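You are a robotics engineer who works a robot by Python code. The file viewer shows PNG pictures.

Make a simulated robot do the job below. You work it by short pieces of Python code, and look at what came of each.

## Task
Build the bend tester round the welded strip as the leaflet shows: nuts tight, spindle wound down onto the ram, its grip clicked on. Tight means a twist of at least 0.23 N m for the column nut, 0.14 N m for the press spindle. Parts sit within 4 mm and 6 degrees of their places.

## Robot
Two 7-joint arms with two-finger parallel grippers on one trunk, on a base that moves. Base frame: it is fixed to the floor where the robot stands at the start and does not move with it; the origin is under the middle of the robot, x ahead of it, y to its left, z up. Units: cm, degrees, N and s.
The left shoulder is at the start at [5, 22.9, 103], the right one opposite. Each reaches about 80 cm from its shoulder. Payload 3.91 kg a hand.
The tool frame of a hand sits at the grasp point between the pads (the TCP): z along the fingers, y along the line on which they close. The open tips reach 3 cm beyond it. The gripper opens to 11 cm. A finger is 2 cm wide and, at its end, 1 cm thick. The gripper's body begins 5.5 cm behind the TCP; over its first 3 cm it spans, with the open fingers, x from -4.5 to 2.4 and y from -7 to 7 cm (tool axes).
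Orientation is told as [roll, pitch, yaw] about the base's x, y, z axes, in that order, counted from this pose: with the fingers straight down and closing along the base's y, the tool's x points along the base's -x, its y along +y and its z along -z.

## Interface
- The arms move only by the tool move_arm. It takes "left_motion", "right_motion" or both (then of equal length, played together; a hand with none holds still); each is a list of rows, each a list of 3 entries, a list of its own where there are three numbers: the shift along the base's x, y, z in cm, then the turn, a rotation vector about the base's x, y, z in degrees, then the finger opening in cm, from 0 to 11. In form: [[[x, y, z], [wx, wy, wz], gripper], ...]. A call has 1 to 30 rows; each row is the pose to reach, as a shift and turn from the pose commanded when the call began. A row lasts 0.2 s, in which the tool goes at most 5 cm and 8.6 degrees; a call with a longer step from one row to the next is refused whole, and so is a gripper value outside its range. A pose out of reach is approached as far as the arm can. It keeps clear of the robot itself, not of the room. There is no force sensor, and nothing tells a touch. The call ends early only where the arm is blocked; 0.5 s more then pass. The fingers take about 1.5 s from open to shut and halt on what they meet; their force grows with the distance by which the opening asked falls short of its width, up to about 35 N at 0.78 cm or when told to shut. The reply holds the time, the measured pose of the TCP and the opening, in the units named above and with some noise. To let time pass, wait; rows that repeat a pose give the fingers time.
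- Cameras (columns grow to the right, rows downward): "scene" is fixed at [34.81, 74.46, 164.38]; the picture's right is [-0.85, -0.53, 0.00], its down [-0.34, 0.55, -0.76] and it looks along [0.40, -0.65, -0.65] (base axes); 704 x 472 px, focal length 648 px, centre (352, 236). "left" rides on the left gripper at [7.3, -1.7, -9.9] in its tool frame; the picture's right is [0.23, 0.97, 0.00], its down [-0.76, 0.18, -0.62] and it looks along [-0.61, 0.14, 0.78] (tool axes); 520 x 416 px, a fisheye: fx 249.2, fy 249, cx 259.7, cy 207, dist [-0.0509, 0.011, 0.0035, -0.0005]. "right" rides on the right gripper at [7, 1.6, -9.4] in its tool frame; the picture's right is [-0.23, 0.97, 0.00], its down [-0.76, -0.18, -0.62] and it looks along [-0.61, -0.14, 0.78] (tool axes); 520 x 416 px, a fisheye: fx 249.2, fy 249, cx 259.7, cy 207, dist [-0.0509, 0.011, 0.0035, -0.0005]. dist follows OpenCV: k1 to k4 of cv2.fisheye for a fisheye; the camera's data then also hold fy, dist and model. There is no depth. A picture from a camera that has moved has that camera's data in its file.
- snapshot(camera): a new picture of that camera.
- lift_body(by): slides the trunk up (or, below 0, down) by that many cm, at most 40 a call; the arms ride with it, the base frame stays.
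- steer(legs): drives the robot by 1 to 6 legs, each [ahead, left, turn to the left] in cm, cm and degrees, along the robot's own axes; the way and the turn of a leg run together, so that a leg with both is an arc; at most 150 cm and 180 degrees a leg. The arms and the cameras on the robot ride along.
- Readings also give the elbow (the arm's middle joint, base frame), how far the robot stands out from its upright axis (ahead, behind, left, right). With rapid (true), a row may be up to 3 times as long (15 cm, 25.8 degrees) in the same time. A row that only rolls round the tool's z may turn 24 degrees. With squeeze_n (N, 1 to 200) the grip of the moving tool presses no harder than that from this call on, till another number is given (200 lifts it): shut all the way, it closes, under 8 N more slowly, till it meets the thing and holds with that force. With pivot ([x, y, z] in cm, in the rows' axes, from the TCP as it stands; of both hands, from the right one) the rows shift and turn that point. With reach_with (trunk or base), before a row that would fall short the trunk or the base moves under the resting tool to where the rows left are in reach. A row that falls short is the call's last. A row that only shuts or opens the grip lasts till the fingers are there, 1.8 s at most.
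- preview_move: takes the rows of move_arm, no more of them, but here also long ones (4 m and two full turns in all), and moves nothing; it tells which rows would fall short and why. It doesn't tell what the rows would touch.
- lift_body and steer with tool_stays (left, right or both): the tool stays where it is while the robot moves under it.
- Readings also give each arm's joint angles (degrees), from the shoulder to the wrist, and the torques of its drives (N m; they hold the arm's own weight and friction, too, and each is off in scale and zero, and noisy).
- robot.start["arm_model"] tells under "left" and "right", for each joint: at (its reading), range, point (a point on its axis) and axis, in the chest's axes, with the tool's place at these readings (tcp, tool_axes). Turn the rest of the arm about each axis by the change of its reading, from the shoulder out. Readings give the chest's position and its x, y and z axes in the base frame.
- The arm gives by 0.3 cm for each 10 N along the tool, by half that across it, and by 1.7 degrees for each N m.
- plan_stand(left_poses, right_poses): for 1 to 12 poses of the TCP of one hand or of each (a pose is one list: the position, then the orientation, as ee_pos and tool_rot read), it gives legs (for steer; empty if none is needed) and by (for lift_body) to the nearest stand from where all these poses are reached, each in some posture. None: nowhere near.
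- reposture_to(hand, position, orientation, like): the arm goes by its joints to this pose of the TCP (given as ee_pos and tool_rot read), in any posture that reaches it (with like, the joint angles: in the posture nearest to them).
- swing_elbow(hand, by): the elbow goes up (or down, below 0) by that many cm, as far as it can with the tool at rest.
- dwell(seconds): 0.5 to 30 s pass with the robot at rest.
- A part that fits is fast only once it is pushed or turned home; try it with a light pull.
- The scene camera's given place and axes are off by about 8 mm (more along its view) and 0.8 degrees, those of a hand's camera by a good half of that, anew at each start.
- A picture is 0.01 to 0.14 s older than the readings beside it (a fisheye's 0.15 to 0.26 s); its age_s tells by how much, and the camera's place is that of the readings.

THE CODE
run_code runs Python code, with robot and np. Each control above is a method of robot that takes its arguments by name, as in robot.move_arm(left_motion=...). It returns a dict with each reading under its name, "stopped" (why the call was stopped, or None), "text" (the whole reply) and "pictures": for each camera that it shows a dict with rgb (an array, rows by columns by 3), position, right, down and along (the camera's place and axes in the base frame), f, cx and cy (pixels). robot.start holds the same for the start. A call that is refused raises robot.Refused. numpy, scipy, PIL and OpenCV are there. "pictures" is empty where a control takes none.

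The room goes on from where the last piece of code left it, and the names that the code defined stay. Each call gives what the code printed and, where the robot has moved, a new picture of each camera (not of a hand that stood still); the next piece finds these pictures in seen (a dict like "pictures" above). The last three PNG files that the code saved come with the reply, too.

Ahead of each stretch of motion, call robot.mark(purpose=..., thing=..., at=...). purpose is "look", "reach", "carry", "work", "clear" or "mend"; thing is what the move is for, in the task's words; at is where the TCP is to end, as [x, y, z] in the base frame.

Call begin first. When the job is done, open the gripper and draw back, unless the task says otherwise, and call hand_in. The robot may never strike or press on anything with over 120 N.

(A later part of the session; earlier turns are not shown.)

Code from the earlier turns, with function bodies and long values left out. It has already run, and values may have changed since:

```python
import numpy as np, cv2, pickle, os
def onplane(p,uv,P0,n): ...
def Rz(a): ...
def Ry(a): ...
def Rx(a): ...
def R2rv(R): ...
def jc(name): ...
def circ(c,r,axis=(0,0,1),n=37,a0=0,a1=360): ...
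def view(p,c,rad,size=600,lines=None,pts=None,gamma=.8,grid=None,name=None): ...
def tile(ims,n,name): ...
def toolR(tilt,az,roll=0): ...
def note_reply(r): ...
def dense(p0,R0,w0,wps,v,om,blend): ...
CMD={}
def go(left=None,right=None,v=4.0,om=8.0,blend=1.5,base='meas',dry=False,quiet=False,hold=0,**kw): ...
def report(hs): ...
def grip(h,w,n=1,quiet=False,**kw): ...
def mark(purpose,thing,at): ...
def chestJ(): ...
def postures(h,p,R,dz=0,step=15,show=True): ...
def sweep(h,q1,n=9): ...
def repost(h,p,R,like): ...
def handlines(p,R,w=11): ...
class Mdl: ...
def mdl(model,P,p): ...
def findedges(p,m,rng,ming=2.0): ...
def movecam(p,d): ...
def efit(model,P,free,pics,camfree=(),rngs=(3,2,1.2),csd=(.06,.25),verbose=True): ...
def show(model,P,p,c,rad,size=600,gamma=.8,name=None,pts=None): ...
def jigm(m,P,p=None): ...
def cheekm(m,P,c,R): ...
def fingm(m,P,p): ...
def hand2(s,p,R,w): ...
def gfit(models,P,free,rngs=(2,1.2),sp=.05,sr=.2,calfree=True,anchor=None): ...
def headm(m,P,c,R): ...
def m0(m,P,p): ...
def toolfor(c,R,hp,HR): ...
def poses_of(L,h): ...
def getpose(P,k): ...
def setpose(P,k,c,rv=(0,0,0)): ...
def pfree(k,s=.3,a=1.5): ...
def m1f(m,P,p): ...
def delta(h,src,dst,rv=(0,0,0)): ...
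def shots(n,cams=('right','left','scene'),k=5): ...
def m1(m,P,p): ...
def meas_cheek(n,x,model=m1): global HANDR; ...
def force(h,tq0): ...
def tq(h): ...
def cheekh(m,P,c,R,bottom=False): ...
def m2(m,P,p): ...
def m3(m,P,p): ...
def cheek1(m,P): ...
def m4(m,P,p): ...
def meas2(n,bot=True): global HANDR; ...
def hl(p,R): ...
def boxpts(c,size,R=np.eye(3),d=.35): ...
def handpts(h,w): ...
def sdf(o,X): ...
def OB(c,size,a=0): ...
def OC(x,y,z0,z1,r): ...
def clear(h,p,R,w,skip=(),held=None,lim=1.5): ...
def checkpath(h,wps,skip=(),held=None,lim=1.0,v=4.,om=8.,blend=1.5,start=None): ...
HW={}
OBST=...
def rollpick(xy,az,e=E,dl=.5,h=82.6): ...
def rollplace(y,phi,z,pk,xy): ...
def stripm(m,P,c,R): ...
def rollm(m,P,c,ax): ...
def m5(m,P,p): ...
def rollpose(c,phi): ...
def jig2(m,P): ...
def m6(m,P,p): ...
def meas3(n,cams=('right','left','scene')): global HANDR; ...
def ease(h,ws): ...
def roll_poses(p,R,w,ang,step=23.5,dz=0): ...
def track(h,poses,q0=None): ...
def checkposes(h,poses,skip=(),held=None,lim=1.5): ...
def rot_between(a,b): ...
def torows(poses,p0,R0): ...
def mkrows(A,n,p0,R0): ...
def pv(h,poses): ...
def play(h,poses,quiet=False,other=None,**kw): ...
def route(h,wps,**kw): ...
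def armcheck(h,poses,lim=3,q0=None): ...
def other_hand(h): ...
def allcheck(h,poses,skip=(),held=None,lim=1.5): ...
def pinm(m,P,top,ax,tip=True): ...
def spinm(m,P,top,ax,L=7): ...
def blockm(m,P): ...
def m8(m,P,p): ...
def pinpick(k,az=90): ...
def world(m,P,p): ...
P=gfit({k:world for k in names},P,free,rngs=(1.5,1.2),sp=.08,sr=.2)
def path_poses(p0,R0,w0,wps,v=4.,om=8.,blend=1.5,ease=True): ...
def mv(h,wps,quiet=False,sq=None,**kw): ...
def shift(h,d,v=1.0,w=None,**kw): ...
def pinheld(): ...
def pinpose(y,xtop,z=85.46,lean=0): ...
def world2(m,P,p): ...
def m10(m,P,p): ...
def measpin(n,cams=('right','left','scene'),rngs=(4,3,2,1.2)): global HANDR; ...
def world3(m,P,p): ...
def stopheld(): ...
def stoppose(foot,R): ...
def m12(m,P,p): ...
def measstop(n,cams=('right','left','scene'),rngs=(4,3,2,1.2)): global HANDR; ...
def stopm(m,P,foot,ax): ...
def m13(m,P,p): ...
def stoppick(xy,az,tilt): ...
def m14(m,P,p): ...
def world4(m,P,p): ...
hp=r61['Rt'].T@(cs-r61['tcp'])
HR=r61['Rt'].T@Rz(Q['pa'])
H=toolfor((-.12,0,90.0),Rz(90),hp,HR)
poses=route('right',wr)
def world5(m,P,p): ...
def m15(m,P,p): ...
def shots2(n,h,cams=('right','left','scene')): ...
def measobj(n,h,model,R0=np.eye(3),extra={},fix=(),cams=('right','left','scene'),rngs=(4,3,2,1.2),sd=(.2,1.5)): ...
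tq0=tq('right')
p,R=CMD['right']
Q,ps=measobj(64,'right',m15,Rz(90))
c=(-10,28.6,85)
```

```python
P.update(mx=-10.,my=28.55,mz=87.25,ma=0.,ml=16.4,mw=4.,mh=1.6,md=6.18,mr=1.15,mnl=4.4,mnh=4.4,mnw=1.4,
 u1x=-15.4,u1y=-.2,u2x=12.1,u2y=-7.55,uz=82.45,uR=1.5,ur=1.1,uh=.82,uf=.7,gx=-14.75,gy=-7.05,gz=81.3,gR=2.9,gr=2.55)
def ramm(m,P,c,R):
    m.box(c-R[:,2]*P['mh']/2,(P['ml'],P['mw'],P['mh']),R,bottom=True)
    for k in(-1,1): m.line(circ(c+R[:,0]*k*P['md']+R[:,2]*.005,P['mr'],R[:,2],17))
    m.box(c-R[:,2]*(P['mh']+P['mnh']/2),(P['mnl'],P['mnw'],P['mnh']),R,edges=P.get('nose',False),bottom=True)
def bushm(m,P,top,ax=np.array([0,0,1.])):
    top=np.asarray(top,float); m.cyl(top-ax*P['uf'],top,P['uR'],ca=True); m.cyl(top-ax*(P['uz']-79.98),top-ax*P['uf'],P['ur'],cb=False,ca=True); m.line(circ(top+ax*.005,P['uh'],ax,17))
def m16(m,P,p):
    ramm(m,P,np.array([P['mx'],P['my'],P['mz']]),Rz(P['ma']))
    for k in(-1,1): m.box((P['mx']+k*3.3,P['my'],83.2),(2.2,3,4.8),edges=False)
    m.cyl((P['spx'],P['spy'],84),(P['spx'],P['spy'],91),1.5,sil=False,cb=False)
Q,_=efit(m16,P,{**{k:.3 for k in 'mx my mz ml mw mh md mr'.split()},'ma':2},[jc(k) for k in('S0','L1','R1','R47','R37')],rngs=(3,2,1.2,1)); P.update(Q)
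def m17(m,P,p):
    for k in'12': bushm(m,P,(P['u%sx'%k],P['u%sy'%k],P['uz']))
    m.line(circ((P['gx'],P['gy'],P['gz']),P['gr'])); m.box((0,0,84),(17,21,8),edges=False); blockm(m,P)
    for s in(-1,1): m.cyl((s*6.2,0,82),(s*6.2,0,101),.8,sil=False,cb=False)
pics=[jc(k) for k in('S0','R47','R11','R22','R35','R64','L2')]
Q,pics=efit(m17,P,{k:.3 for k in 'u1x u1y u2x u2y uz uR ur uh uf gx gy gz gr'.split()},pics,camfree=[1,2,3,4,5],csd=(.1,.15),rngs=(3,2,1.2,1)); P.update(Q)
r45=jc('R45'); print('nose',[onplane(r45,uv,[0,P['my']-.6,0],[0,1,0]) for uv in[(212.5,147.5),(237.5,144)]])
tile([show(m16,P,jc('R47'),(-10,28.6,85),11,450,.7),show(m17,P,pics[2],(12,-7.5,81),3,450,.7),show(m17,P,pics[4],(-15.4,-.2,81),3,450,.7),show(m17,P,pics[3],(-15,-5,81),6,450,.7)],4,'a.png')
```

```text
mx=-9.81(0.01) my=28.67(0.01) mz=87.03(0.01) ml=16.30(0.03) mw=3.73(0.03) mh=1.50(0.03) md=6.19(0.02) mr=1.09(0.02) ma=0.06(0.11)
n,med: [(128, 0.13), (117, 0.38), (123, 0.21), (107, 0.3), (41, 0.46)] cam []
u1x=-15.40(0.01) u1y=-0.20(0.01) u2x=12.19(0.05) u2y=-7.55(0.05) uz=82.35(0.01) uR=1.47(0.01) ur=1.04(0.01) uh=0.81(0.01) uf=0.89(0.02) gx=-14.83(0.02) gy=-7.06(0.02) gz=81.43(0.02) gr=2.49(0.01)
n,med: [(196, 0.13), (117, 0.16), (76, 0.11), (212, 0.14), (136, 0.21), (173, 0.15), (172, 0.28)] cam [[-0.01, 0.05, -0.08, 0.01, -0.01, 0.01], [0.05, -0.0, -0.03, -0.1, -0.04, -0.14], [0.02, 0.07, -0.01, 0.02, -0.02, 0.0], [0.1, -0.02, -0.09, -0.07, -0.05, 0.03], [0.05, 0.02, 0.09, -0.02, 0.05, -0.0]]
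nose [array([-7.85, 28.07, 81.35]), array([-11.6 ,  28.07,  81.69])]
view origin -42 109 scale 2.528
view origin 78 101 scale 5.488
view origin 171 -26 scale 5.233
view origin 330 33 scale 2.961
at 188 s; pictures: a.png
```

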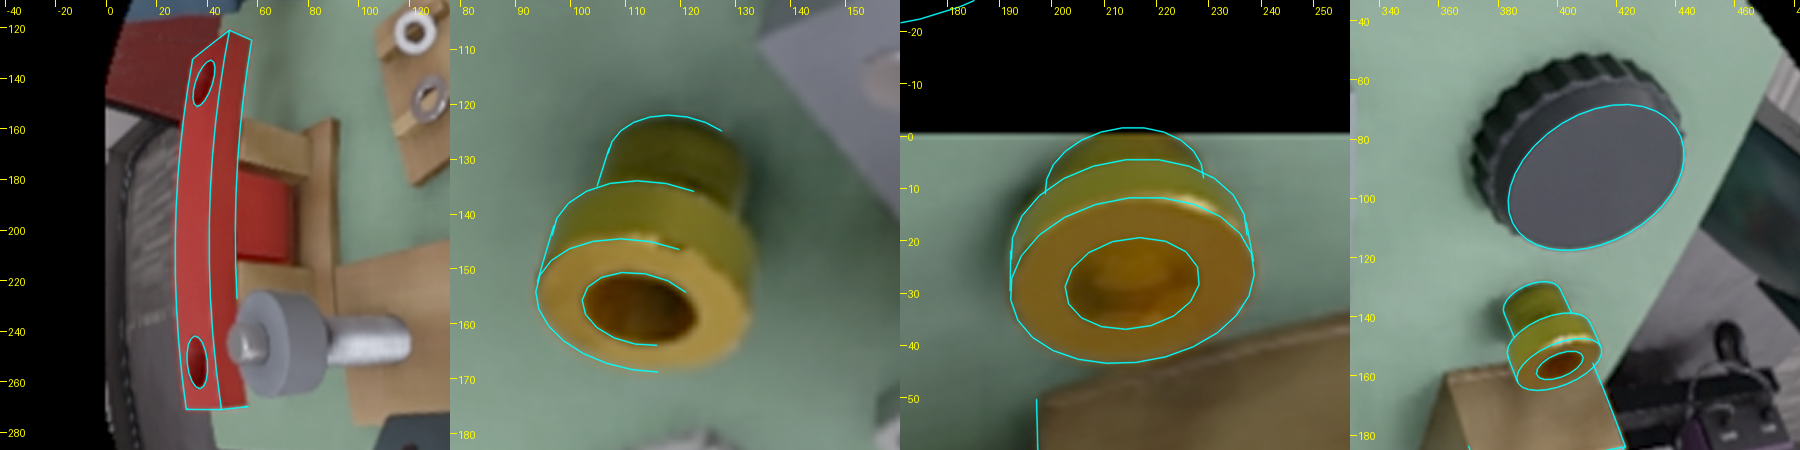

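```python
OBST['strip']=OB((-.05,.03,87.7),(3.84,14.95,.8)); OBST['ram']=OB((P['mx'],P['my'],86.28),(16.3,3.75,1.5)); OBST['rstand']=OB((P['mx'],P['my'],82.75),(9.5,3.2,5.5))
OBST['bushB']=OC(P['u2x'],P['u2y'],80,82.35,1.47); OBST['bushF']=OC(P['u1x'],P['u1y'],80,82.35,1.47); OBST['cap']=OC(P['gx'],P['gy'],80,81.45,2.9); OBST['spindle']=OC(P['spx'],P['spy'],84,91,1.5)
Rb=toolR(0,110); Gb=np.array([P['u2x'],P['u2y'],81.6+3]); p0,R0_=CMD['right']
wr=[(p0+[0,-.8,3],R0_,4.5,2),(p0+[1,-8,4],R0_,4.5),(Gb+[-1,-2,8],Rb,4.4),(Gb+[0,0,2.2],Rb,4.4,2.5)]
pr=route('right',wr); q=allcheck('right',pr,lim=1.5); print(clear('right',Gb,Rb,4.2))
Rm=toolR(0,0); Gm=np.array([P['mx'],P['my'],P['mz']-1.35+3]); CMD['left']=(jc('L64')['tcp'],jc('L64')['Rt']); p0,R0_=CMD['left']
wl=[(p0+[-2,5,4],toolR(38,-80),9),(Gm+[0,0,7],Rm,5.3),(Gm+[0,0,3],Rm,5.3,2)]
pl=route('left',wl); q=allcheck('left',pl,lim=2.5); pv('left',pl); pv('right',pr)
```

```text
clearances [(0.24, 'finger', 'strip', 0), (0.67, 'body', 'colN', 0), (0.82, 'body', 'colF', 0), (0.97, 'finger', 'cheekF', 0), (0.97, 'finger', 'cheekN', 0), (0.99, 'body', 'studN', 0), (1.13, 'body', 'studF', 0), (1.29, 'finger', 'rollR', 0)]
13 rows; joint margin (20.0, 0, [102.0, 13.0, -123.0, 86.0, -67.0, 48.0, 152.0]) err 0.00 end [  86.   -1. -116.   38.  -71.   71.  107.] forearm {}
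[(0.43, 'finger', 'base'), (0.63, 'finger', 'bushB')]
clearances [(1.82, 'finger', 'ram', 17)]
19 rows; joint margin (16.2, 13, [47.0, 67.0, -47.0, 119.0, 77.0, -99.0, 44.0]) err 0.00 end [ 44.  67. -51. 118.  73. -94.  44.] forearm {}
preview: every row is in reach
preview: every row is in reach
at 188 s; pictures: scene
```

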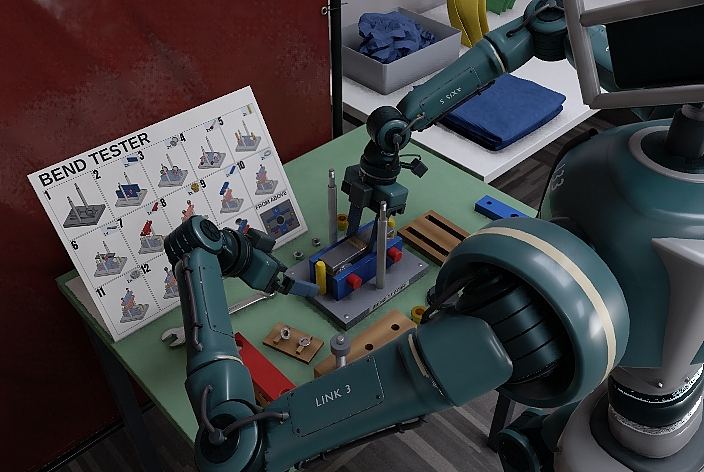

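```python
mark('reach','red ram',Gm); play('left',pl,other=pr)
ps=shots(65)
def m18(m,P,p):
    m16(m,P,p); blockm(m,P); jigm(m,P)
Q,(l65,)=efit(m18,P,{'mx':.1,'my':.1,'ma':.5,'mz':.1,'ml':.1,'mw':.1,'mr':.05},[ps[1]],camfree=[0],csd=(.1,.3),rngs=(4,3,2,1.2)); offL=l65['tcp']-CMD['left'][0]; print(offL,R2rv(l65['Rt']@CMD['left'][1].T)); QL=Q
def m19(m,P,p):
    world5(m,P,p)
    for k in'12':
        if P.get('u%sin'%k,1): bushm(m,P,(P['u%sx'%k],P['u%sy'%k],P['uz']))
    c,R=P['strip']; m.box(c-[0,0,.39],(P['pl'],P['pw'],.78),Rz(90))
Q,(r65,)=efit(m19,P,{'u2x':.1,'u2y':.1},[ps[0]],camfree=[0],csd=(.1,.3),rngs=(4,3,2,1.2)); offR=r65['tcp']-CMD['right'][0]; print(offR,R2rv(r65['Rt']@CMD['right'][1].T)); QR=Q
tile([show(m18,QL,l65,(-10,28.6,87),10,550,.7),show(m19,QR,r65,(12,-5,81),8,550,.7)],2,'a.png')
```

```text
left at [-9.72 28.59 91.68] off cmd [ 0.09 -0.07  0.  ] rot [ 0.1 -0.2  0. ] w 5.34 q [40.0, 64.9, -45.3, 117.6, 71.9, -96.4, 43.4] tq [7.84, 6.21, 5.4, 1.93, 0.03, 0.04, -0.02] t 192.0
right at [12.33 -7.58 86.94] off cmd [ 0.15 -0.03  0.14] rot [0.28 0.1  0.  ] w 4.45 q [87.1, -2.0, -120.9, 36.6, -65.8, 69.6, 105.3] tq [17.1, 0.21, 3.32, -2.65, -0.03, 0.05, 0.08] t 192.0
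mx=-9.82(0.03) my=28.69(0.02) ma=0.11(0.09) mz=87.04(0.06) ml=16.31(0.03) mw=3.76(0.02) mr=1.11(0.01)
n,med: [(293, 0.2)] cam [[-0.01, -0.09, 0.04, 0.08, 0.12, 0.05]]
[ 0.15 -0.11  0.1 ] [ 0.11 -0.12  0.03]
u2x=12.19(0.02) u2y=-7.57(0.02)
n,med: [(289, 0.26)] cam [[0.04, 0.12, -0.1, -0.23, -0.01, -0.03]]
[ 0.1   0.07 -0.04] [ 0.06  0.01 -0.01]
view origin 102 1 scale 1.809
view origin 154 84 scale 2.696
at 192 s; pictures: scene, right, left, a.png
```

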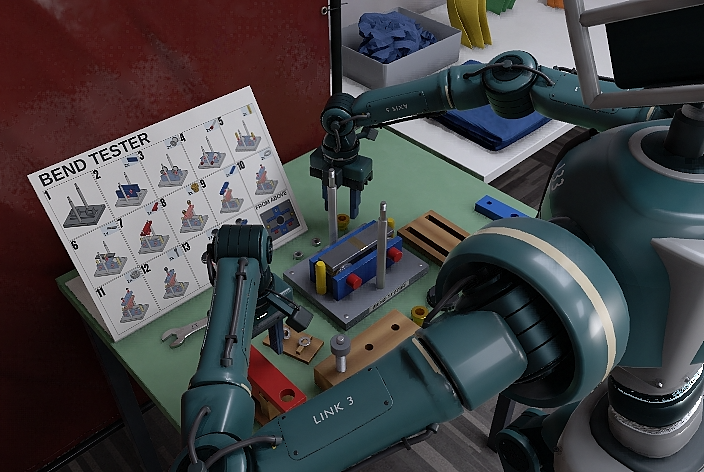

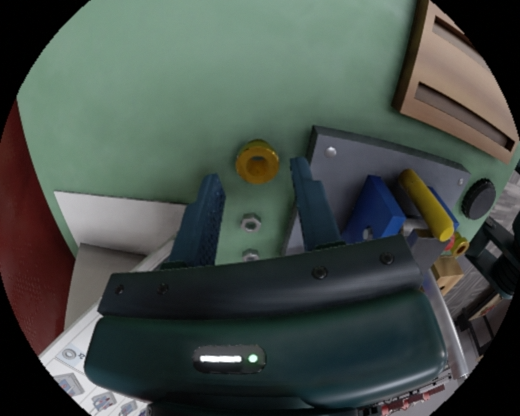

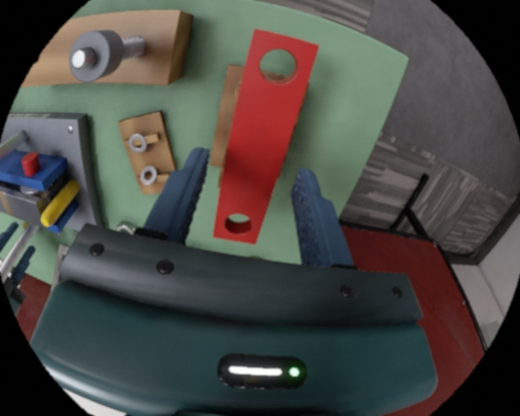

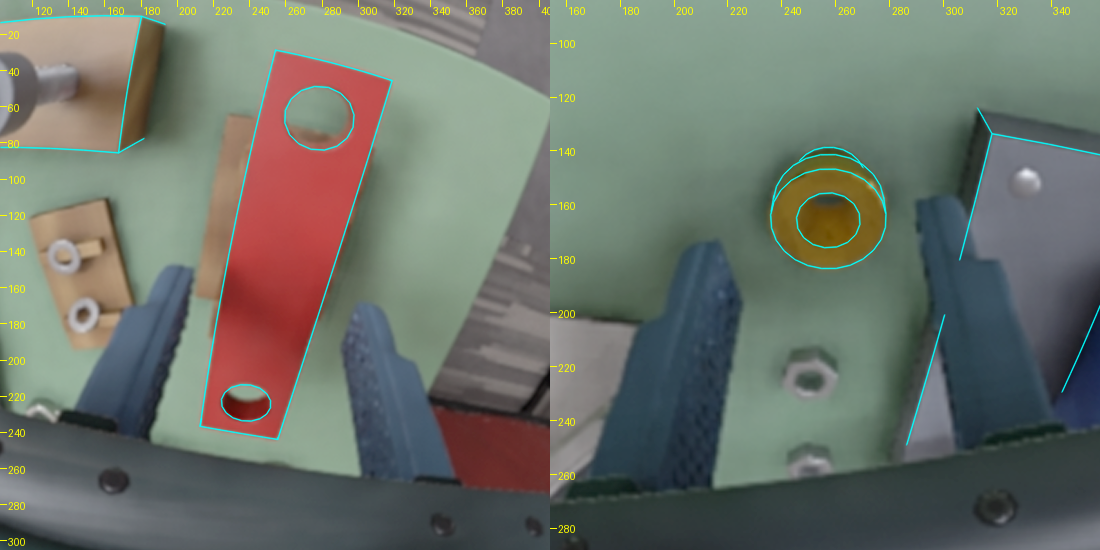

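```python
P.update({k:QL[k] for k in 'mx my ma mz ml mw mr'.split()}); P.update(u2x=QR['u2x'],u2y=QR['u2y'])
Gm=np.array([P['mx'],P['my'],P['mz']-1.35+3]); Gb=np.array([P['u2x'],P['u2y'],81.6+3])
play('left',route('left',[(Gm-offL,Rm,4.8)],v=1.2),other=route('right',[(Gb-offR,Rb,3.8)],v=.9),quiet=True)
play('left',[(*CMD['left'],0)],other=[(*CMD['right'],0)]); HW.update(left=3.75,right=2.94)
ps=shots(66,('right','left'))
Q,(l66,)=efit(m18,P,{'my':.1,'ma':.5},[ps[1]],camfree=[0],csd=(.1,.3),rngs=(3,2,1.2))
hp=l66['Rt'].T@(np.array([Q['mx'],Q['my'],Q['mz']])-l66['tcp']); HR=l66['Rt'].T@Rz(Q['ma']); print(hp)
Q,(r66,)=efit(m19,P,{'u2x':.1,'u2y':.1},[ps[0]],camfree=[0],csd=(.1,.3),rngs=(3,2,1.2))
hpB=r66['Rt'].T@(np.array([Q['u2x'],Q['u2y'],Q['uz']])-r66['tcp']); HRB=r66['Rt'].T; print(hpB)
del OBST['ram'],OBST['bushB']; P['u2in']=0
held=np.vstack([boxpts((0,0,-.75),(16.3,3.75,1.5),d=.5),boxpts((0,0,-3.8),(4.2,1.6,4.6),d=.5)])@HR.T+hp
p0,R0_=CMD['right']; pr=route('right',[(p0+[0,0,3],R0_,0,2.5),((9,-17,102),R0_,0)],v=2.5); q=allcheck('right',pr)
p0,R0_=CMD['left']; H=toolfor((-.1,.15,103.3),np.eye(3),hp,HR)
wl=[(p0+[0,0,6],R0_,0,2.5),(H[0]+[-2,14,1.5],H[1],0),(H[0]+[0,2,1],H[1],0,3),(H[0],H[1],0,1.2)]
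pl=route('left',wl); sv=CMD['right']; CMD['right']=pr[-1][:2]; q=allcheck('left',pl,held=held,lim=2); CMD['right']=sv
```

```text
left at [-9.79 28.73 88.62] off cmd [ 0.19 -0.06  0.03] rot [-0.  -0.1 -0.1] w 3.77 q [36.6, 64.7, -46.9, 116.0, 68.8, -92.2, 42.4] tq [7.64, 7.1, 5.2, 1.77, 0.07, -0.58, -0.03] t 194.5
right at [12.27 -7.67 84.58] off cmd [ 0.18 -0.03 -0.06] rot [0.41 0.04 0.5 ] w 2.83 q [84.3, -3.0, -121.2, 33.8, -66.4, 68.3, 103.6] tq [16.74, 0.38, 3.08, -2.68, -0.1, -0.01, 0.08] t 194.5
my=28.72(0.02) ma=0.08(0.11)
n,med: [(194, 0.25)] cam [[-0.04, -0.07, 0.05, -0.08, 0.14, 0.02]]
[-0.01  0.    1.61]
u2x=12.19(0.02) u2y=-7.61(0.02)
n,med: [(200, 0.24)] cam [[0.05, -0.0, 0.01, -0.51, -0.03, -0.09]]
[-0.07  0.02  2.28]
clearances [(1.02, 'finger', 'base', 0)]
12 rows; joint margin (20.9, 0, [85.0, -2.0, -121.0, 36.0, -67.0, 69.0, 105.0]) err 0.00 end [ 106.   22. -114.   69.  -70.   80.  112.] forearm {}
clearances [(-1.48, 'held', 'rstand', 0), (0.75, 'finger', 'rstand', 0), (0.8, 'held', 'studF', 16), (0.8, 'held', 'studN', 16), (1.54, 'held', 'table', 0)]
18 rows; joint margin (0.0, 6, [64.0, 44.0, -51.0, 110.0, 79.0, -115.0, 57.0]) err 0.12 end [  83.   14.  -70.   85.   81. -108.   68.] forearm {}
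at 195 s; pictures: scene, right, left
```

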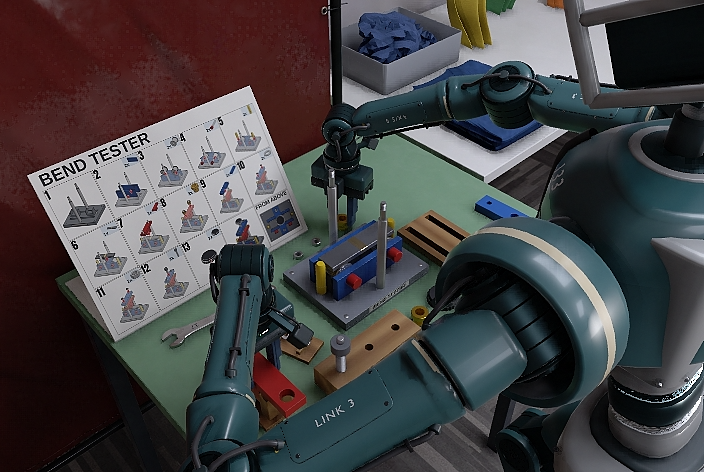

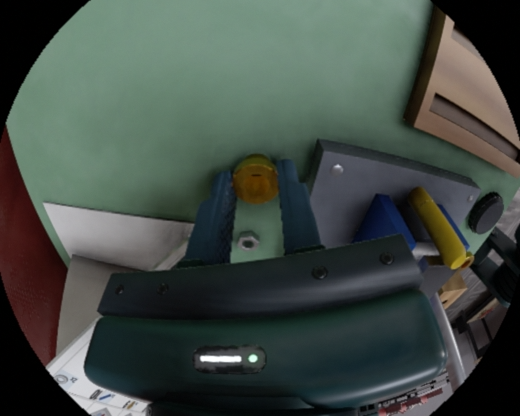

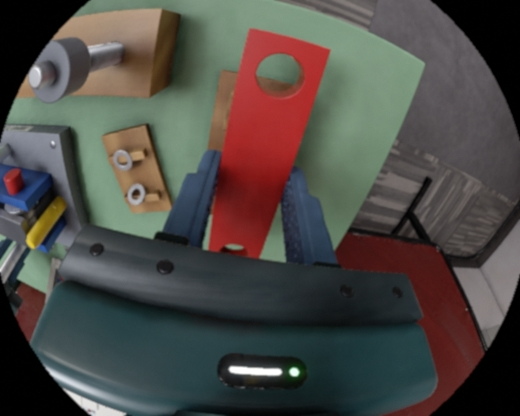

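```python
P.update(ct=19.1,ch=16.0)
def m20(m,P,p):
    m19(m,P,p); c,R=getpose(P,'o'); ramm(m,P,c,R)
if pv('left',pl) and pv('right',pr):
    mark('carry','red ram',H[0]-[0,0,9.2]); play('left',pl,other=pr)
    Q,ps=measobj(67,'left',m20,cams=('left','scene','right'))
    tile([show(m20,Q,ps[0],(-2,0,102),9,600,.7),show(m20,Q,ps[1],(0,0,98),12,600,.7),show(m20,Q,ps[2],(0,0,92),14,600,.7)],3,'a.png')
```

```text
preview: every row is in reach
preview: every row is in reach
left at [ -0.05   0.08 104.77] off cmd [ 0.06 -0.07 -0.14] rot [ 0.14 -0.12  0.06] w 3.77 q [89.3, 15.7, -78.6, 85.1, 88.4, -101.0, 68.8] tq [18.87, -0.06, 9.35, 0.28, 0.08, -0.01, -0.02] t 199.1
right at [  8.96 -16.89 102.  ] off cmd [-0.04  0.11 -0.  ] rot [0.41 0.04 0.5 ] w 2.83 q [110.0, 20.5, -120.9, 69.1, -63.2, 75.9, 109.9] tq [16.64, 0.92, 5.39, -2.71, -0.03, 0.09, 0.05] t 199.1
ox=-0.15(0.03) oy=0.17(0.02) oz=103.20(0.03) oa=0.15(0.69) ob=0.20(0.19) oc=0.02(0.10)
n,med: [(538, 0.3), (670, 0.26), (399, 0.22)] cam [[-0.1, 0.02, 0.04, -0.15, -0.12, -0.03], [0.08, 0.05, -0.09, -0.02, -0.24, 0.12]]
tcp-cmd [-0.04  0.01 -0.1 ] [-0.07 -0.18  0.01] by hand [ -0.14   0.16 103.2 ] [-0.07 -0.18  0.01]
view origin 96 -15 scale 1.875
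view origin 284 126 scale 4.167
view origin 204 161 scale 2.913
at 199 s; pictures: scene, right, left, a.png
```

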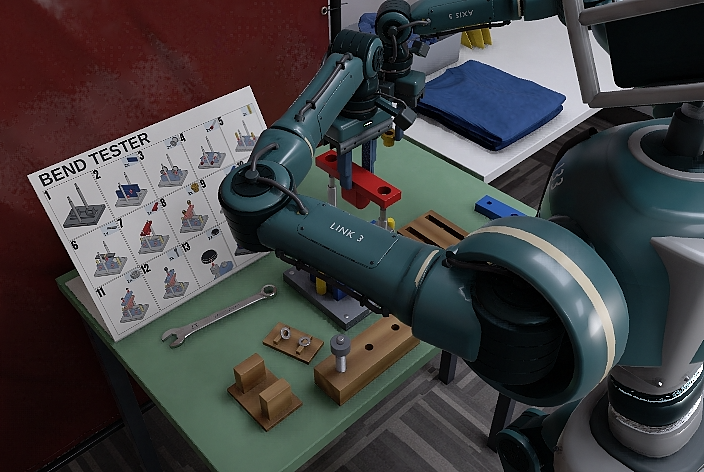

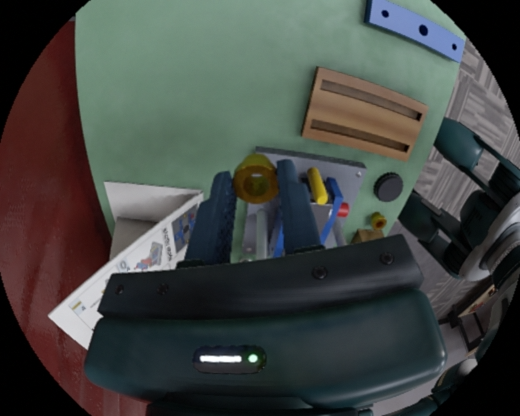

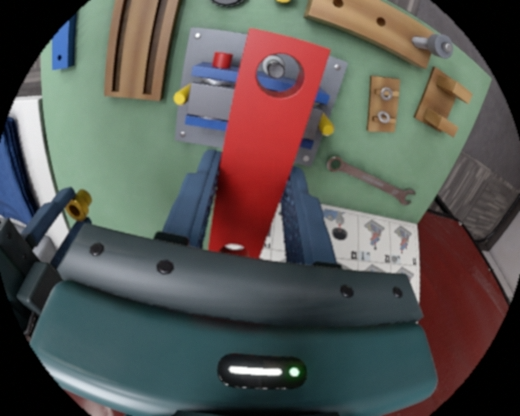

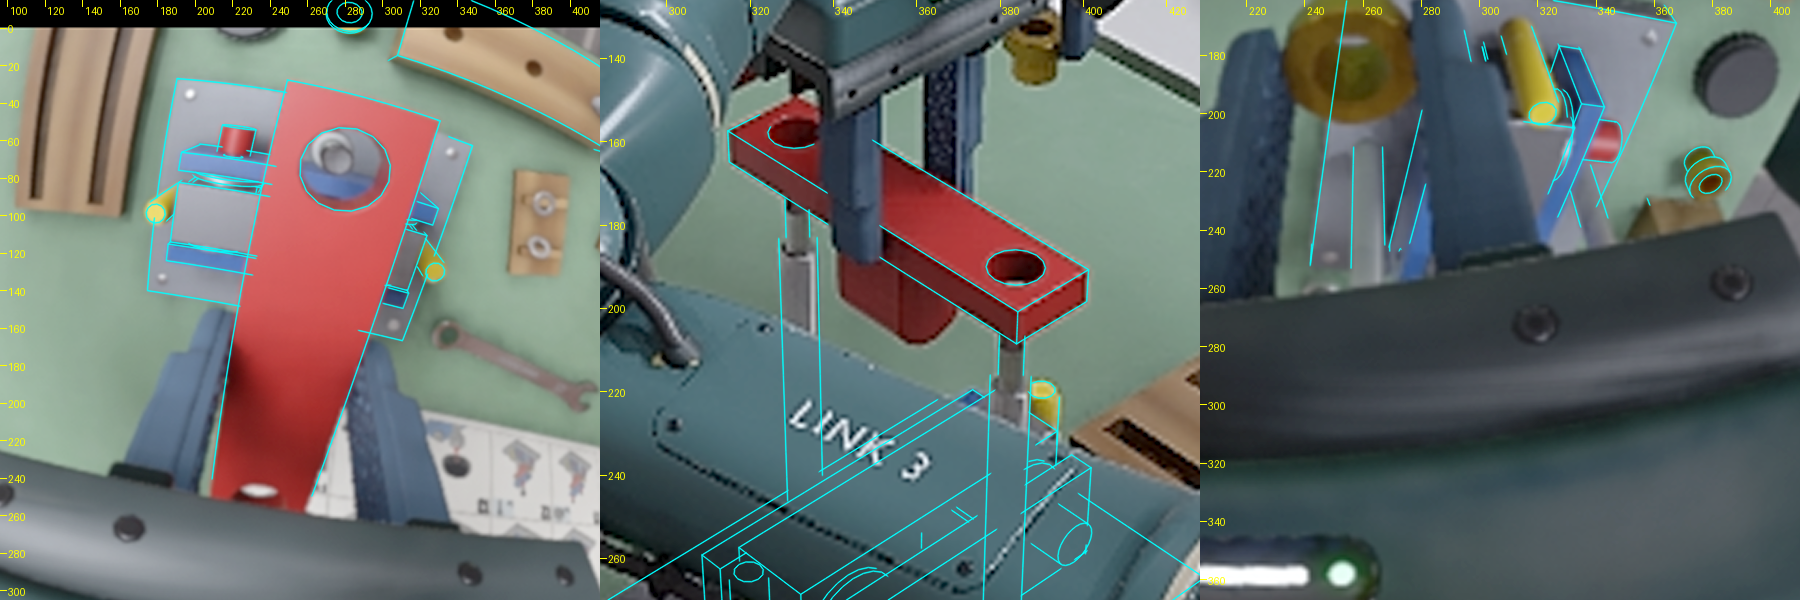

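```python
tq0=tq('left'); p,R=CMD['left']; R=Rx(-.1)@R
mv('left',[(p+[.14,-.08,-.6],R,0,.5),(p+[.14,-.08,-4.5],R,0,1.5),(p+[.14,-.08,-8.7],R,0,1.0)],blend=1); print(force('left',tq0))
Q,ps=measobj(68,'left',m20,cams=('left','scene','right'))
tile([show(m20,Q,ps[0],(-3,0,94),8,550,.7),show(m20,Q,ps[1],(0,0,93),11,550,.7)],2,'a.png')
```

```text
left at [ 0.1   0.04 96.17] off cmd [ 0.07 -0.03 -0.04] rot [ 0.24 -0.12  0.06] w 3.77 q [81.7, 16.3, -84.1, 85.4, 81.7, -92.7, 68.1] tq [18.76, -1.25, 9.37, 1.29, 0.08, -0.04, 0.0] t 201.6
[ 2.9   1.37 -0.43 -0.27  0.52 -0.02]
ox=0.06(0.01) oy=0.07(0.01) oz=94.55(0.03) oa=0.18(0.85) ob=0.05(0.26) oc=0.15(0.11)
n,med: [(446, 0.39), (528, 0.27), (396, 0.18)] cam [[-0.01, -0.07, 0.05, -0.1, 0.1, -0.01], [0.07, 0.03, -0.06, -0.01, -0.26, 0.11]]
tcp-cmd [ 0.04 -0.    0.  ] [0.09 0.01 0.06] by hand [ 0.08  0.07 94.6 ] [-0.01  0.01  0.06]
view origin 109 -23 scale 1.797
view origin 291 156 scale 4.231
at 202 s; pictures: scene, left, a.png
```

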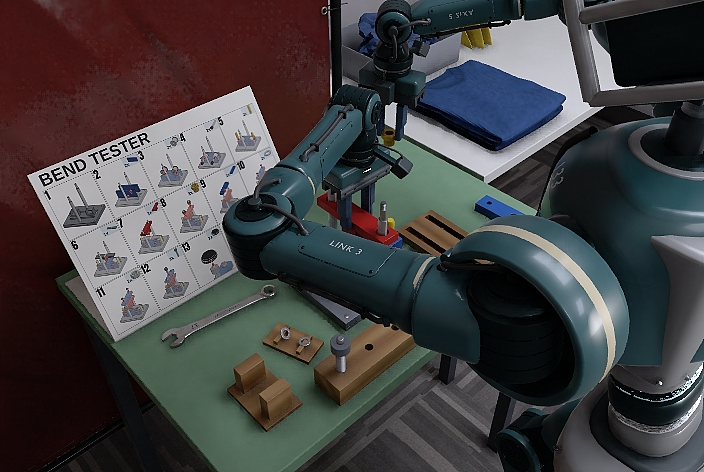

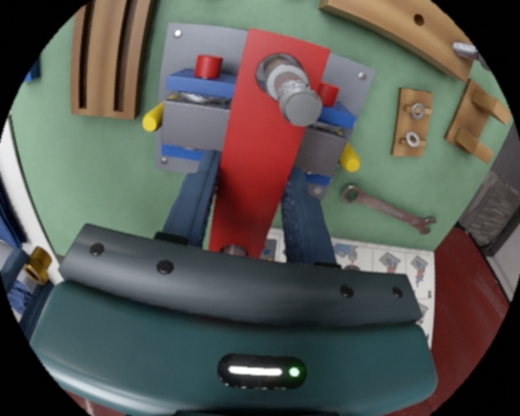

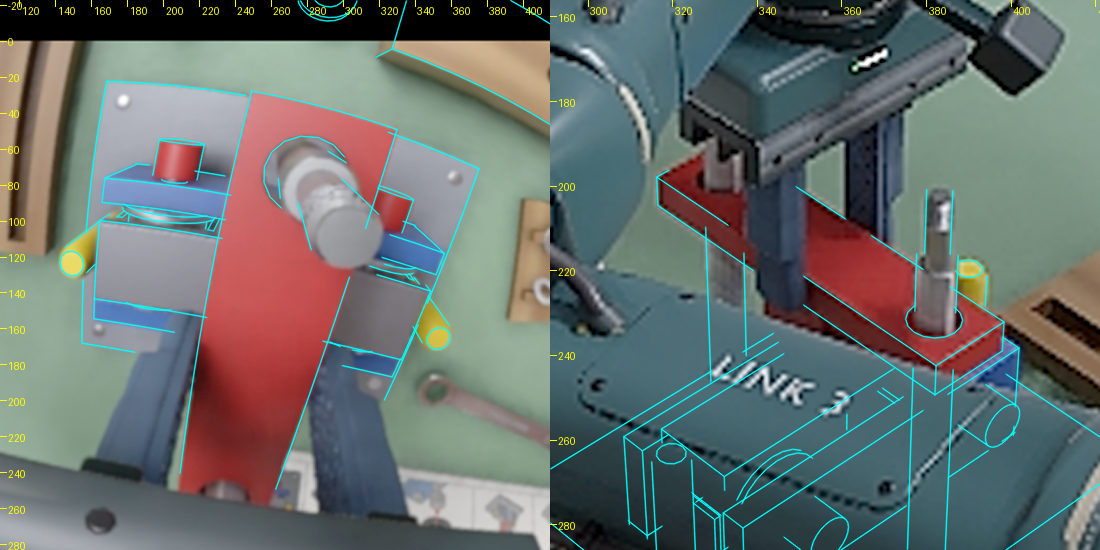

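```python
tq0=tq('left')
shift('left',(-.08,.01,-.75),v=.3); F=force('left',tq0); print(F)
if F[2]<3: shift('left',(0,0,-.5),v=.3); F=force('left',tq0); print(F)
Q,ps=measobj(69,'left',m20,cams=('left','scene','right'))
```

```text
left at [ 0.09  0.12 95.89] off cmd [0.14 0.04 0.43] rot [ 0.24 -0.32  0.06] w 3.77 q [81.3, 16.3, -84.2, 85.4, 81.2, -92.4, 68.2] tq [14.59, -1.39, 6.43, 1.78, 0.57, -0.14, 0.01] t 202.9
[ 3.53 -0.46  8.62  0.17  0.19 -0.01]
ox=0.06(0.01) oy=0.04(0.01) oz=94.21(0.03) oa=0.51(0.83) ob=-0.03(0.26) oc=0.04(0.11)
n,med: [(451, 0.37), (543, 0.27), (399, 0.21)] cam [[-0.05, -0.08, -0.07, -0.14, 0.16, -0.08], [0.08, 0.05, -0.05, -0.04, -0.27, 0.11]]
tcp-cmd [ 0.11 -0.04  0.37] [ 0.08 -0.15  0.04] by hand [ 0.07  0.04 94.22] [-0.02 -0.15  0.04]
at 203 s; pictures: scene, left
```

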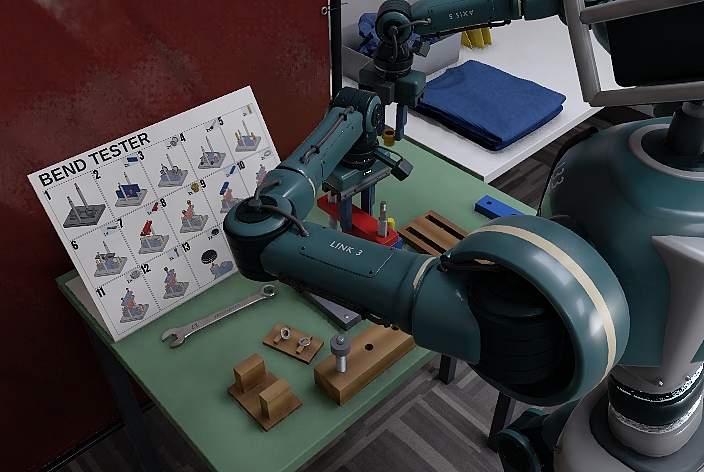

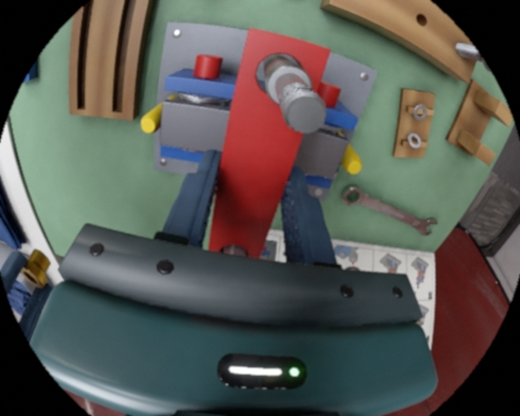

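```python
shift('left',(-.1,.04,.38),v=.2,quiet=True)
mark('clear','red ram',CMD['left'][0]+[0,8,6])
ease('left',[3.4,3.8,4.3,4.7,4.7]); HW['left']=0
Q,ps=measobj(70,'left',m20,cams=('left','scene','right'),sd=(.3,2.5))
tile([show(m20,Q,ps[0],(-3,0,94),8,550,.7),show(m20,Q,ps[1],(0,0,93),11,550,.7)],2,'a.png')
```

```text
left at [-0.19  0.1  95.93] off cmd [-0.04 -0.02  0.09] rot [-0.16 -0.11  0.06] w 4.66 q [81.1, 16.6, -84.1, 86.1, 81.3, -92.3, 68.4] tq [14.36, -0.66, 6.14, 0.84, 0.08, -0.03, 0.0] t 205.8
ox=-0.14(0.01) oy=0.10(0.01) oz=94.21(0.03) oa=-0.71(0.93) ob=0.29(0.27) oc=0.01(0.11)
n,med: [(436, 0.37), (560, 0.27), (395, 0.21)] cam [[0.02, -0.08, -0.01, 0.01, 0.01, -0.05], [0.02, 0.06, -0.04, -0.09, -0.22, 0.1]]
tcp-cmd [-0.04 -0.05 -0.01] [-0.19 -0.16  0.04] by hand [-0.18  0.07 94.22] [-0.29 -0.16  0.04]
view origin 104 -20 scale 1.752
view origin 291 156 scale 4.231
at 206 s; pictures: scene, left, a.png
```

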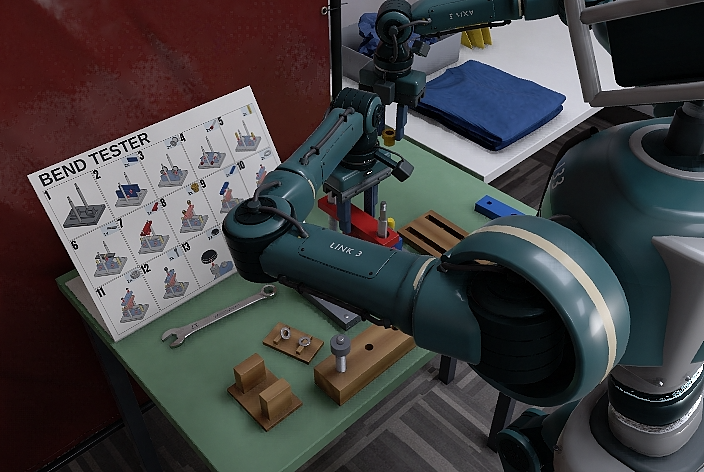

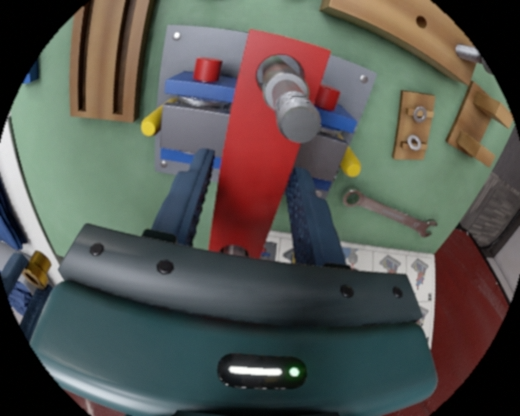

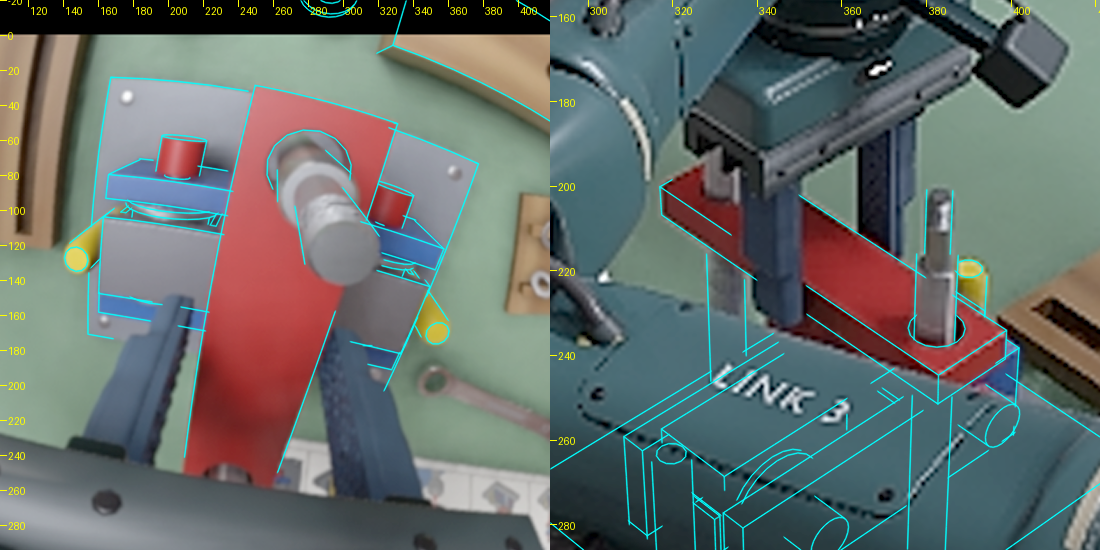

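```python
P['ram']=getpose(Q,'o'); OBST['ram']=OB((-.1,.1,93.46),(16.3,3.75,1.5)); OBST['nose']=OB((-.1,.1,90.4),(4.2,2.2,4.6))
Rf=toolR(0,-90); Gf=np.array([P['u1x'],P['u1y'],81.6+3]); p0,R0_=CMD['left']
wl=[(p0+[0,0,4],R0_,4.7,2.5),(p0+[-1,6,9],toolR(0,-15),4.4),((-15,6,102),toolR(0,-70),4.4),(Gf+[0,0,9],Rf,4.4),(Gf+[0,0,2.2],Rf,4.4,2.5)]
pl=route('left',wl); q=allcheck('left',pl,lim=1.5); print(clear('left',Gf,Rf,4))
HB=(np.array([6.19-.1,.09-.05,104.1])-Rb@hpB,Rb)
p0,R0_=CMD['right']; pr=route('right',[(p0+[-1,4,5.5],Rb,0,1.2),(HB[0]+[0,-1,1.2],Rb,0,2),(HB[0],Rb,0,1)]); pr=[(p0,R0_,0)]*(len(pl)-len(pr))+pr
print(len(pl),len(pr))
# hands against each other, row by row
sv=dict(CMD); dm=9
for a,b_ in zip(pl,pr):
    CMD['left']=a[:2]; other_hand('right'); d=[x for x in clear('right',b_[0],b_[1],3,lim=9) if x[2].startswith('oh')]; dm=min([dm]+[x[0] for x in d])
CMD.update(sv); print('hands',dm); other_hand('right'); checkposes('right',pr,skip=('oh',)); armcheck('right',pr); pv('left',pl); pv('right',pr)
```

```text
clearances [(0.46, 'finger', 'ram', 0), (1.49, 'finger', 'nose', 0)]
20 rows; joint margin (14.6, 4, [89.0, 27.0, -79.0, 97.0, 90.0, -100.0, 50.0]) err 0.00 end [ 74.  21. -98. 114.  70. -84.   5.] forearm {}
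[(0.53, 'finger', 'bushF')]
20 20
hands 8.11
clearances []
20 rows; joint margin (22.1, 17, [108.0, -1.0, -109.0, 57.0, -64.0, 85.0, 123.0]) err 0.00 end [ 108.   -1. -109.   57.  -64.   85.  124.] forearm {'ohwrist': (1.3, 18)}
preview: every row is in reach
preview: right hand would fall short: row 14, 15, 16, 17, 18, 19, 20 (row 14: the arm would meet the other arm; short by 0.7 cm and 0.0 degrees; the last pose is in reach with the trunk moved by -15.0 cm; with reach_with the robot looks for a place from which the rows are in reach)
at 206 s; pictures: scene
```

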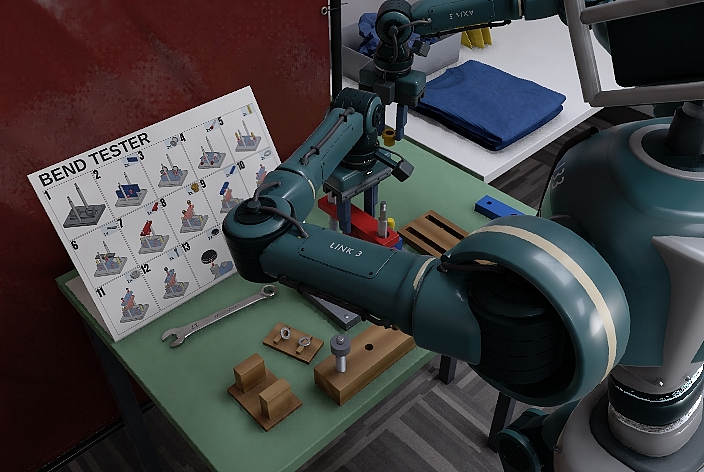

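```python
def pv2(pl,pr):
    n=max(len(pl),len(pr)); pl=pl+[pl[-1]]*(n-len(pl)); pr=pr+[pr[-1]]*(n-len(pr)); idx=np.unique(np.round(np.linspace(0,n-1,min(30,n))).astype(int))
    a=torows(pl,*CMD['left']); b_=torows(pr,*CMD['right'])
    r=robot.preview_move(left_motion=[a[i] for i in idx],right_motion=[b_[i] for i in idx]); print('preview:',r['text']); return 'every row' in r['text']
def m21(m,P,p):
    m19(m,P,p); c,R=getpose(P,'m_'); ramm(m,P,c,R); c,R=getpose(P,'o'); bushm(m,P,c,R[:,2])
setpose(P,'m_',P['ram'][0])
if pv2(pl,pr):
    mark('carry','rear brass bush',HB[0]-[0,0,9]); play('right',pr,other=pl)
    hp,HR=hpB,HRB
    Q,ps=measobj(71,'right',m21,fix=('oc',),extra={'m_x':.2,'m_y':.3,'m_a':2,'m_c':1},sd=(.15,1))
    tile([show(m21,Q,ps[0],(6.2,0,101),5,550,.7),show(m21,Q,ps[2],(4,0,99),8,550,.7),show(m21,Q,ps[1],(-13,0,84),9,550,.7)],3,'a.png')
```

```text
preview: every row is in reach
right at [  6.21   0.04 106.45] off cmd [0.08 0.05 0.07] rot [0.41 0.04 0.5 ] w 2.83 q [112.2, -2.2, -116.0, 56.7, -56.4, 81.6, 120.9] tq [16.24, 2.38, 4.7, -3.78, 0.03, 0.11, 0.06] t 210.1
left at [-15.55  -0.31  87.02] off cmd [-0.15 -0.11  0.22] rot [-0.   0.2 -0. ] w 4.35 q [72.1, 21.0, -95.4, 114.6, 70.0, -86.5, 4.7] tq [11.38, -0.3, 5.57, 2.21, 0.09, -0.07, 0.01] t 210.1
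ox=6.02(0.02) oy=0.08(0.02) oz=104.14(0.03) oa=0.80(0.49) ob=0.21(0.54) m_x=-0.16(0.01) m_y=0.09(0.01) m_a=0.20(0.48) m_c=-0.02(0.11)
n,med: [(686, 0.31), (316, 0.27), (669, 0.26)] cam [[-0.03, 0.04, -0.09, -0.25, -0.06, 0.0], [0.07, -0.01, -0.05, -0.02, 0.04, 0.03]]
tcp-cmd [-0.07  0.06  0.02] [ 0.09 -0.08  0.56] by hand [  6.02   0.1  104.12] [ 0.2  -0.07  0.08]
view origin 184 89 scale 3.929
view origin 292 135 scale 5.729
view origin 145 30 scale 1.871
at 210 s; pictures: scene, right, left, a.png
```

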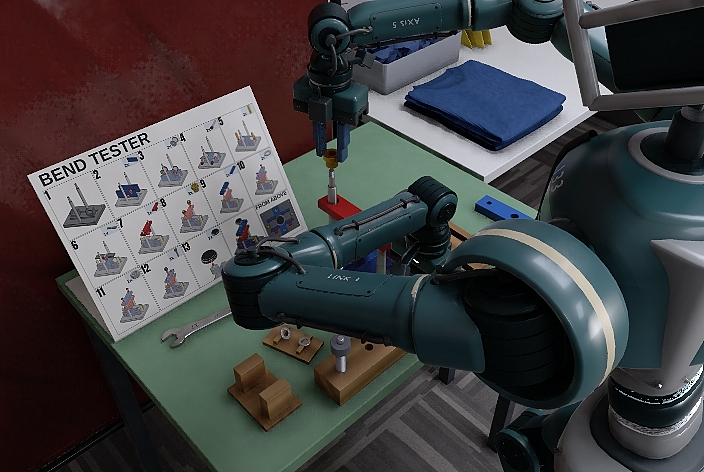

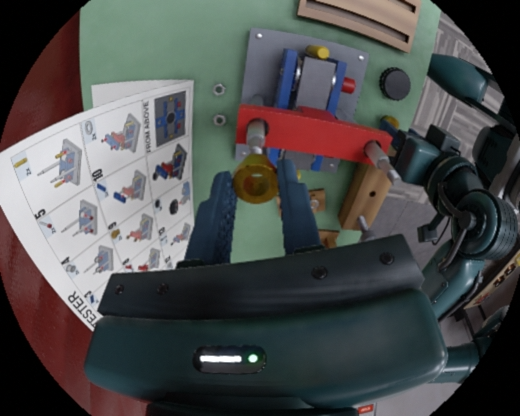

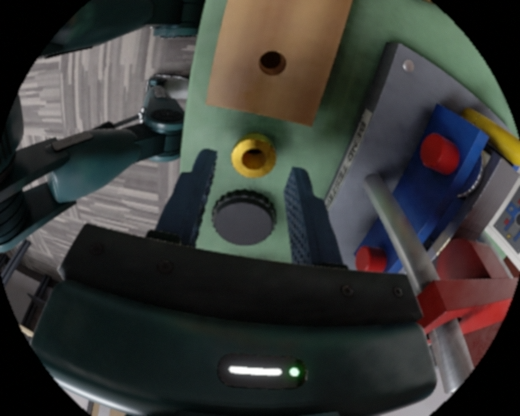

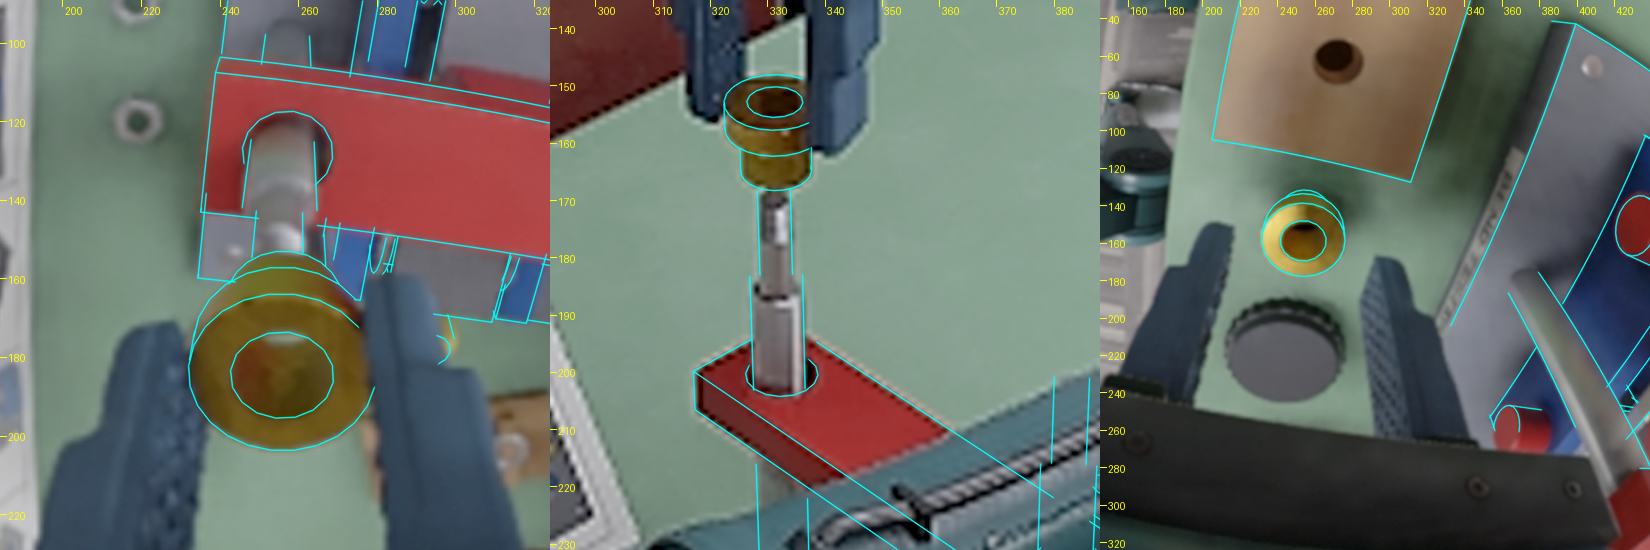

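```python
P.update({k:Q[k] for k in Q if k.startswith('m_')}); QB=Q
def zmarks(p,x,zs,r): return [circ((x,.09,z),r_,n=25) for z,r_ in zip(zs,r)]
ims=[]
for k in('R25','R31','R32'):
    p=jc(k); _,(p,)=efit(world,P,{},[p],camfree=[0],csd=(.12,.3),rngs=(3,2,1.2),verbose=False)
    ims.append(view(p,(-6.21,.09,99.3),2.6,450,lines=zmarks(p,-6.21,(97.9,100,101),(.79,.49,.49)),gamma=.7))
p=jc('S0'); ims.append(view(p,(-6.21,.09,99.3),2.6,450,lines=zmarks(p,-6.21,(97.9,100,101),(.79,.49,.49)),gamma=.7))
tile(ims,4,'a.png')
```

```text
view origin 386 155 scale 2.473
view origin -5 234 scale 3.571
view origin -13 304 scale 3.629
view origin 366 192 scale 13.235
at 210 s; pictures: a.png
```

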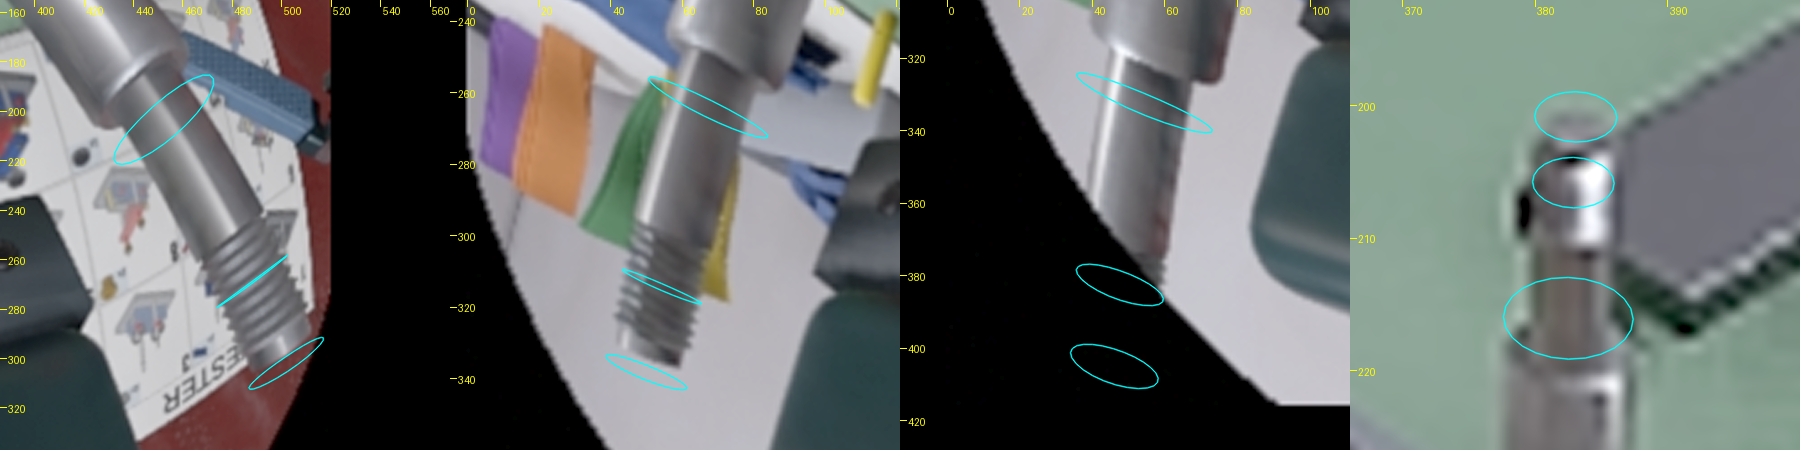

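```python
P.update(ch=15.6,ct=18.9); OBST['colN']=OC(-6.21,.09,82,97.5,.8); OBST['colF']=OC(6.17,.09,82,97.5,.8); OBST['studN']=OC(-6.21,.09,97,100.85,.5); OBST['studF']=OC(6.17,.09,97,100.85,.5)
tq0=tq('right'); p,R=CMD['right']; R=Rx(-.2)@R
mv('right',[(p+[.14,0,-.5],R,0,.4),(p+[.14,0,-3.4],R,0,1.0),(p+[.14,0,-4.0],R,0,.5)],blend=1); print(force('right',tq0))
Q,ps=measobj(72,'right',m21,fix=('oc',),sd=(.15,1))
tile([show(m21,Q,ps[0],(6.2,0,98),4,500,.7),show(m21,Q,ps[2],(6.2,0,98),5,500,.7)],2,'a.png')
```

```text
right at [  6.21  -0.03 102.45] off cmd [-0.06 -0.01  0.07] rot [0.61 0.05 0.5 ] w 2.83 q [108.6, -2.3, -117.7, 58.0, -58.3, 77.4, 121.9] tq [15.55, 1.9, 4.64, -3.49, -0.01, 0.02, 0.06] t 212.3
[-0.01 -0.92  1.32  0.11  0.08 -0.  ]
ox=6.12(0.01) oy=0.20(0.02) oz=100.12(0.02) oa=0.49(0.47) ob=-0.17(0.57)
n,med: [(579, 0.28), (330, 0.27), (639, 0.28)] cam [[0.05, 0.1, -0.05, -0.28, -0.03, 0.0], [0.08, -0.01, -0.04, -0.02, 0.05, 0.06]]
tcp-cmd [-0.11  0.14  0.04] [ 0.29 -0.12  0.56] by hand [  6.12   0.18 100.14] [ 0.21 -0.1   0.08]
view origin 196 106 scale 4.237
view origin 303 153 scale 8.621
at 212 s; pictures: scene, right, a.png
```

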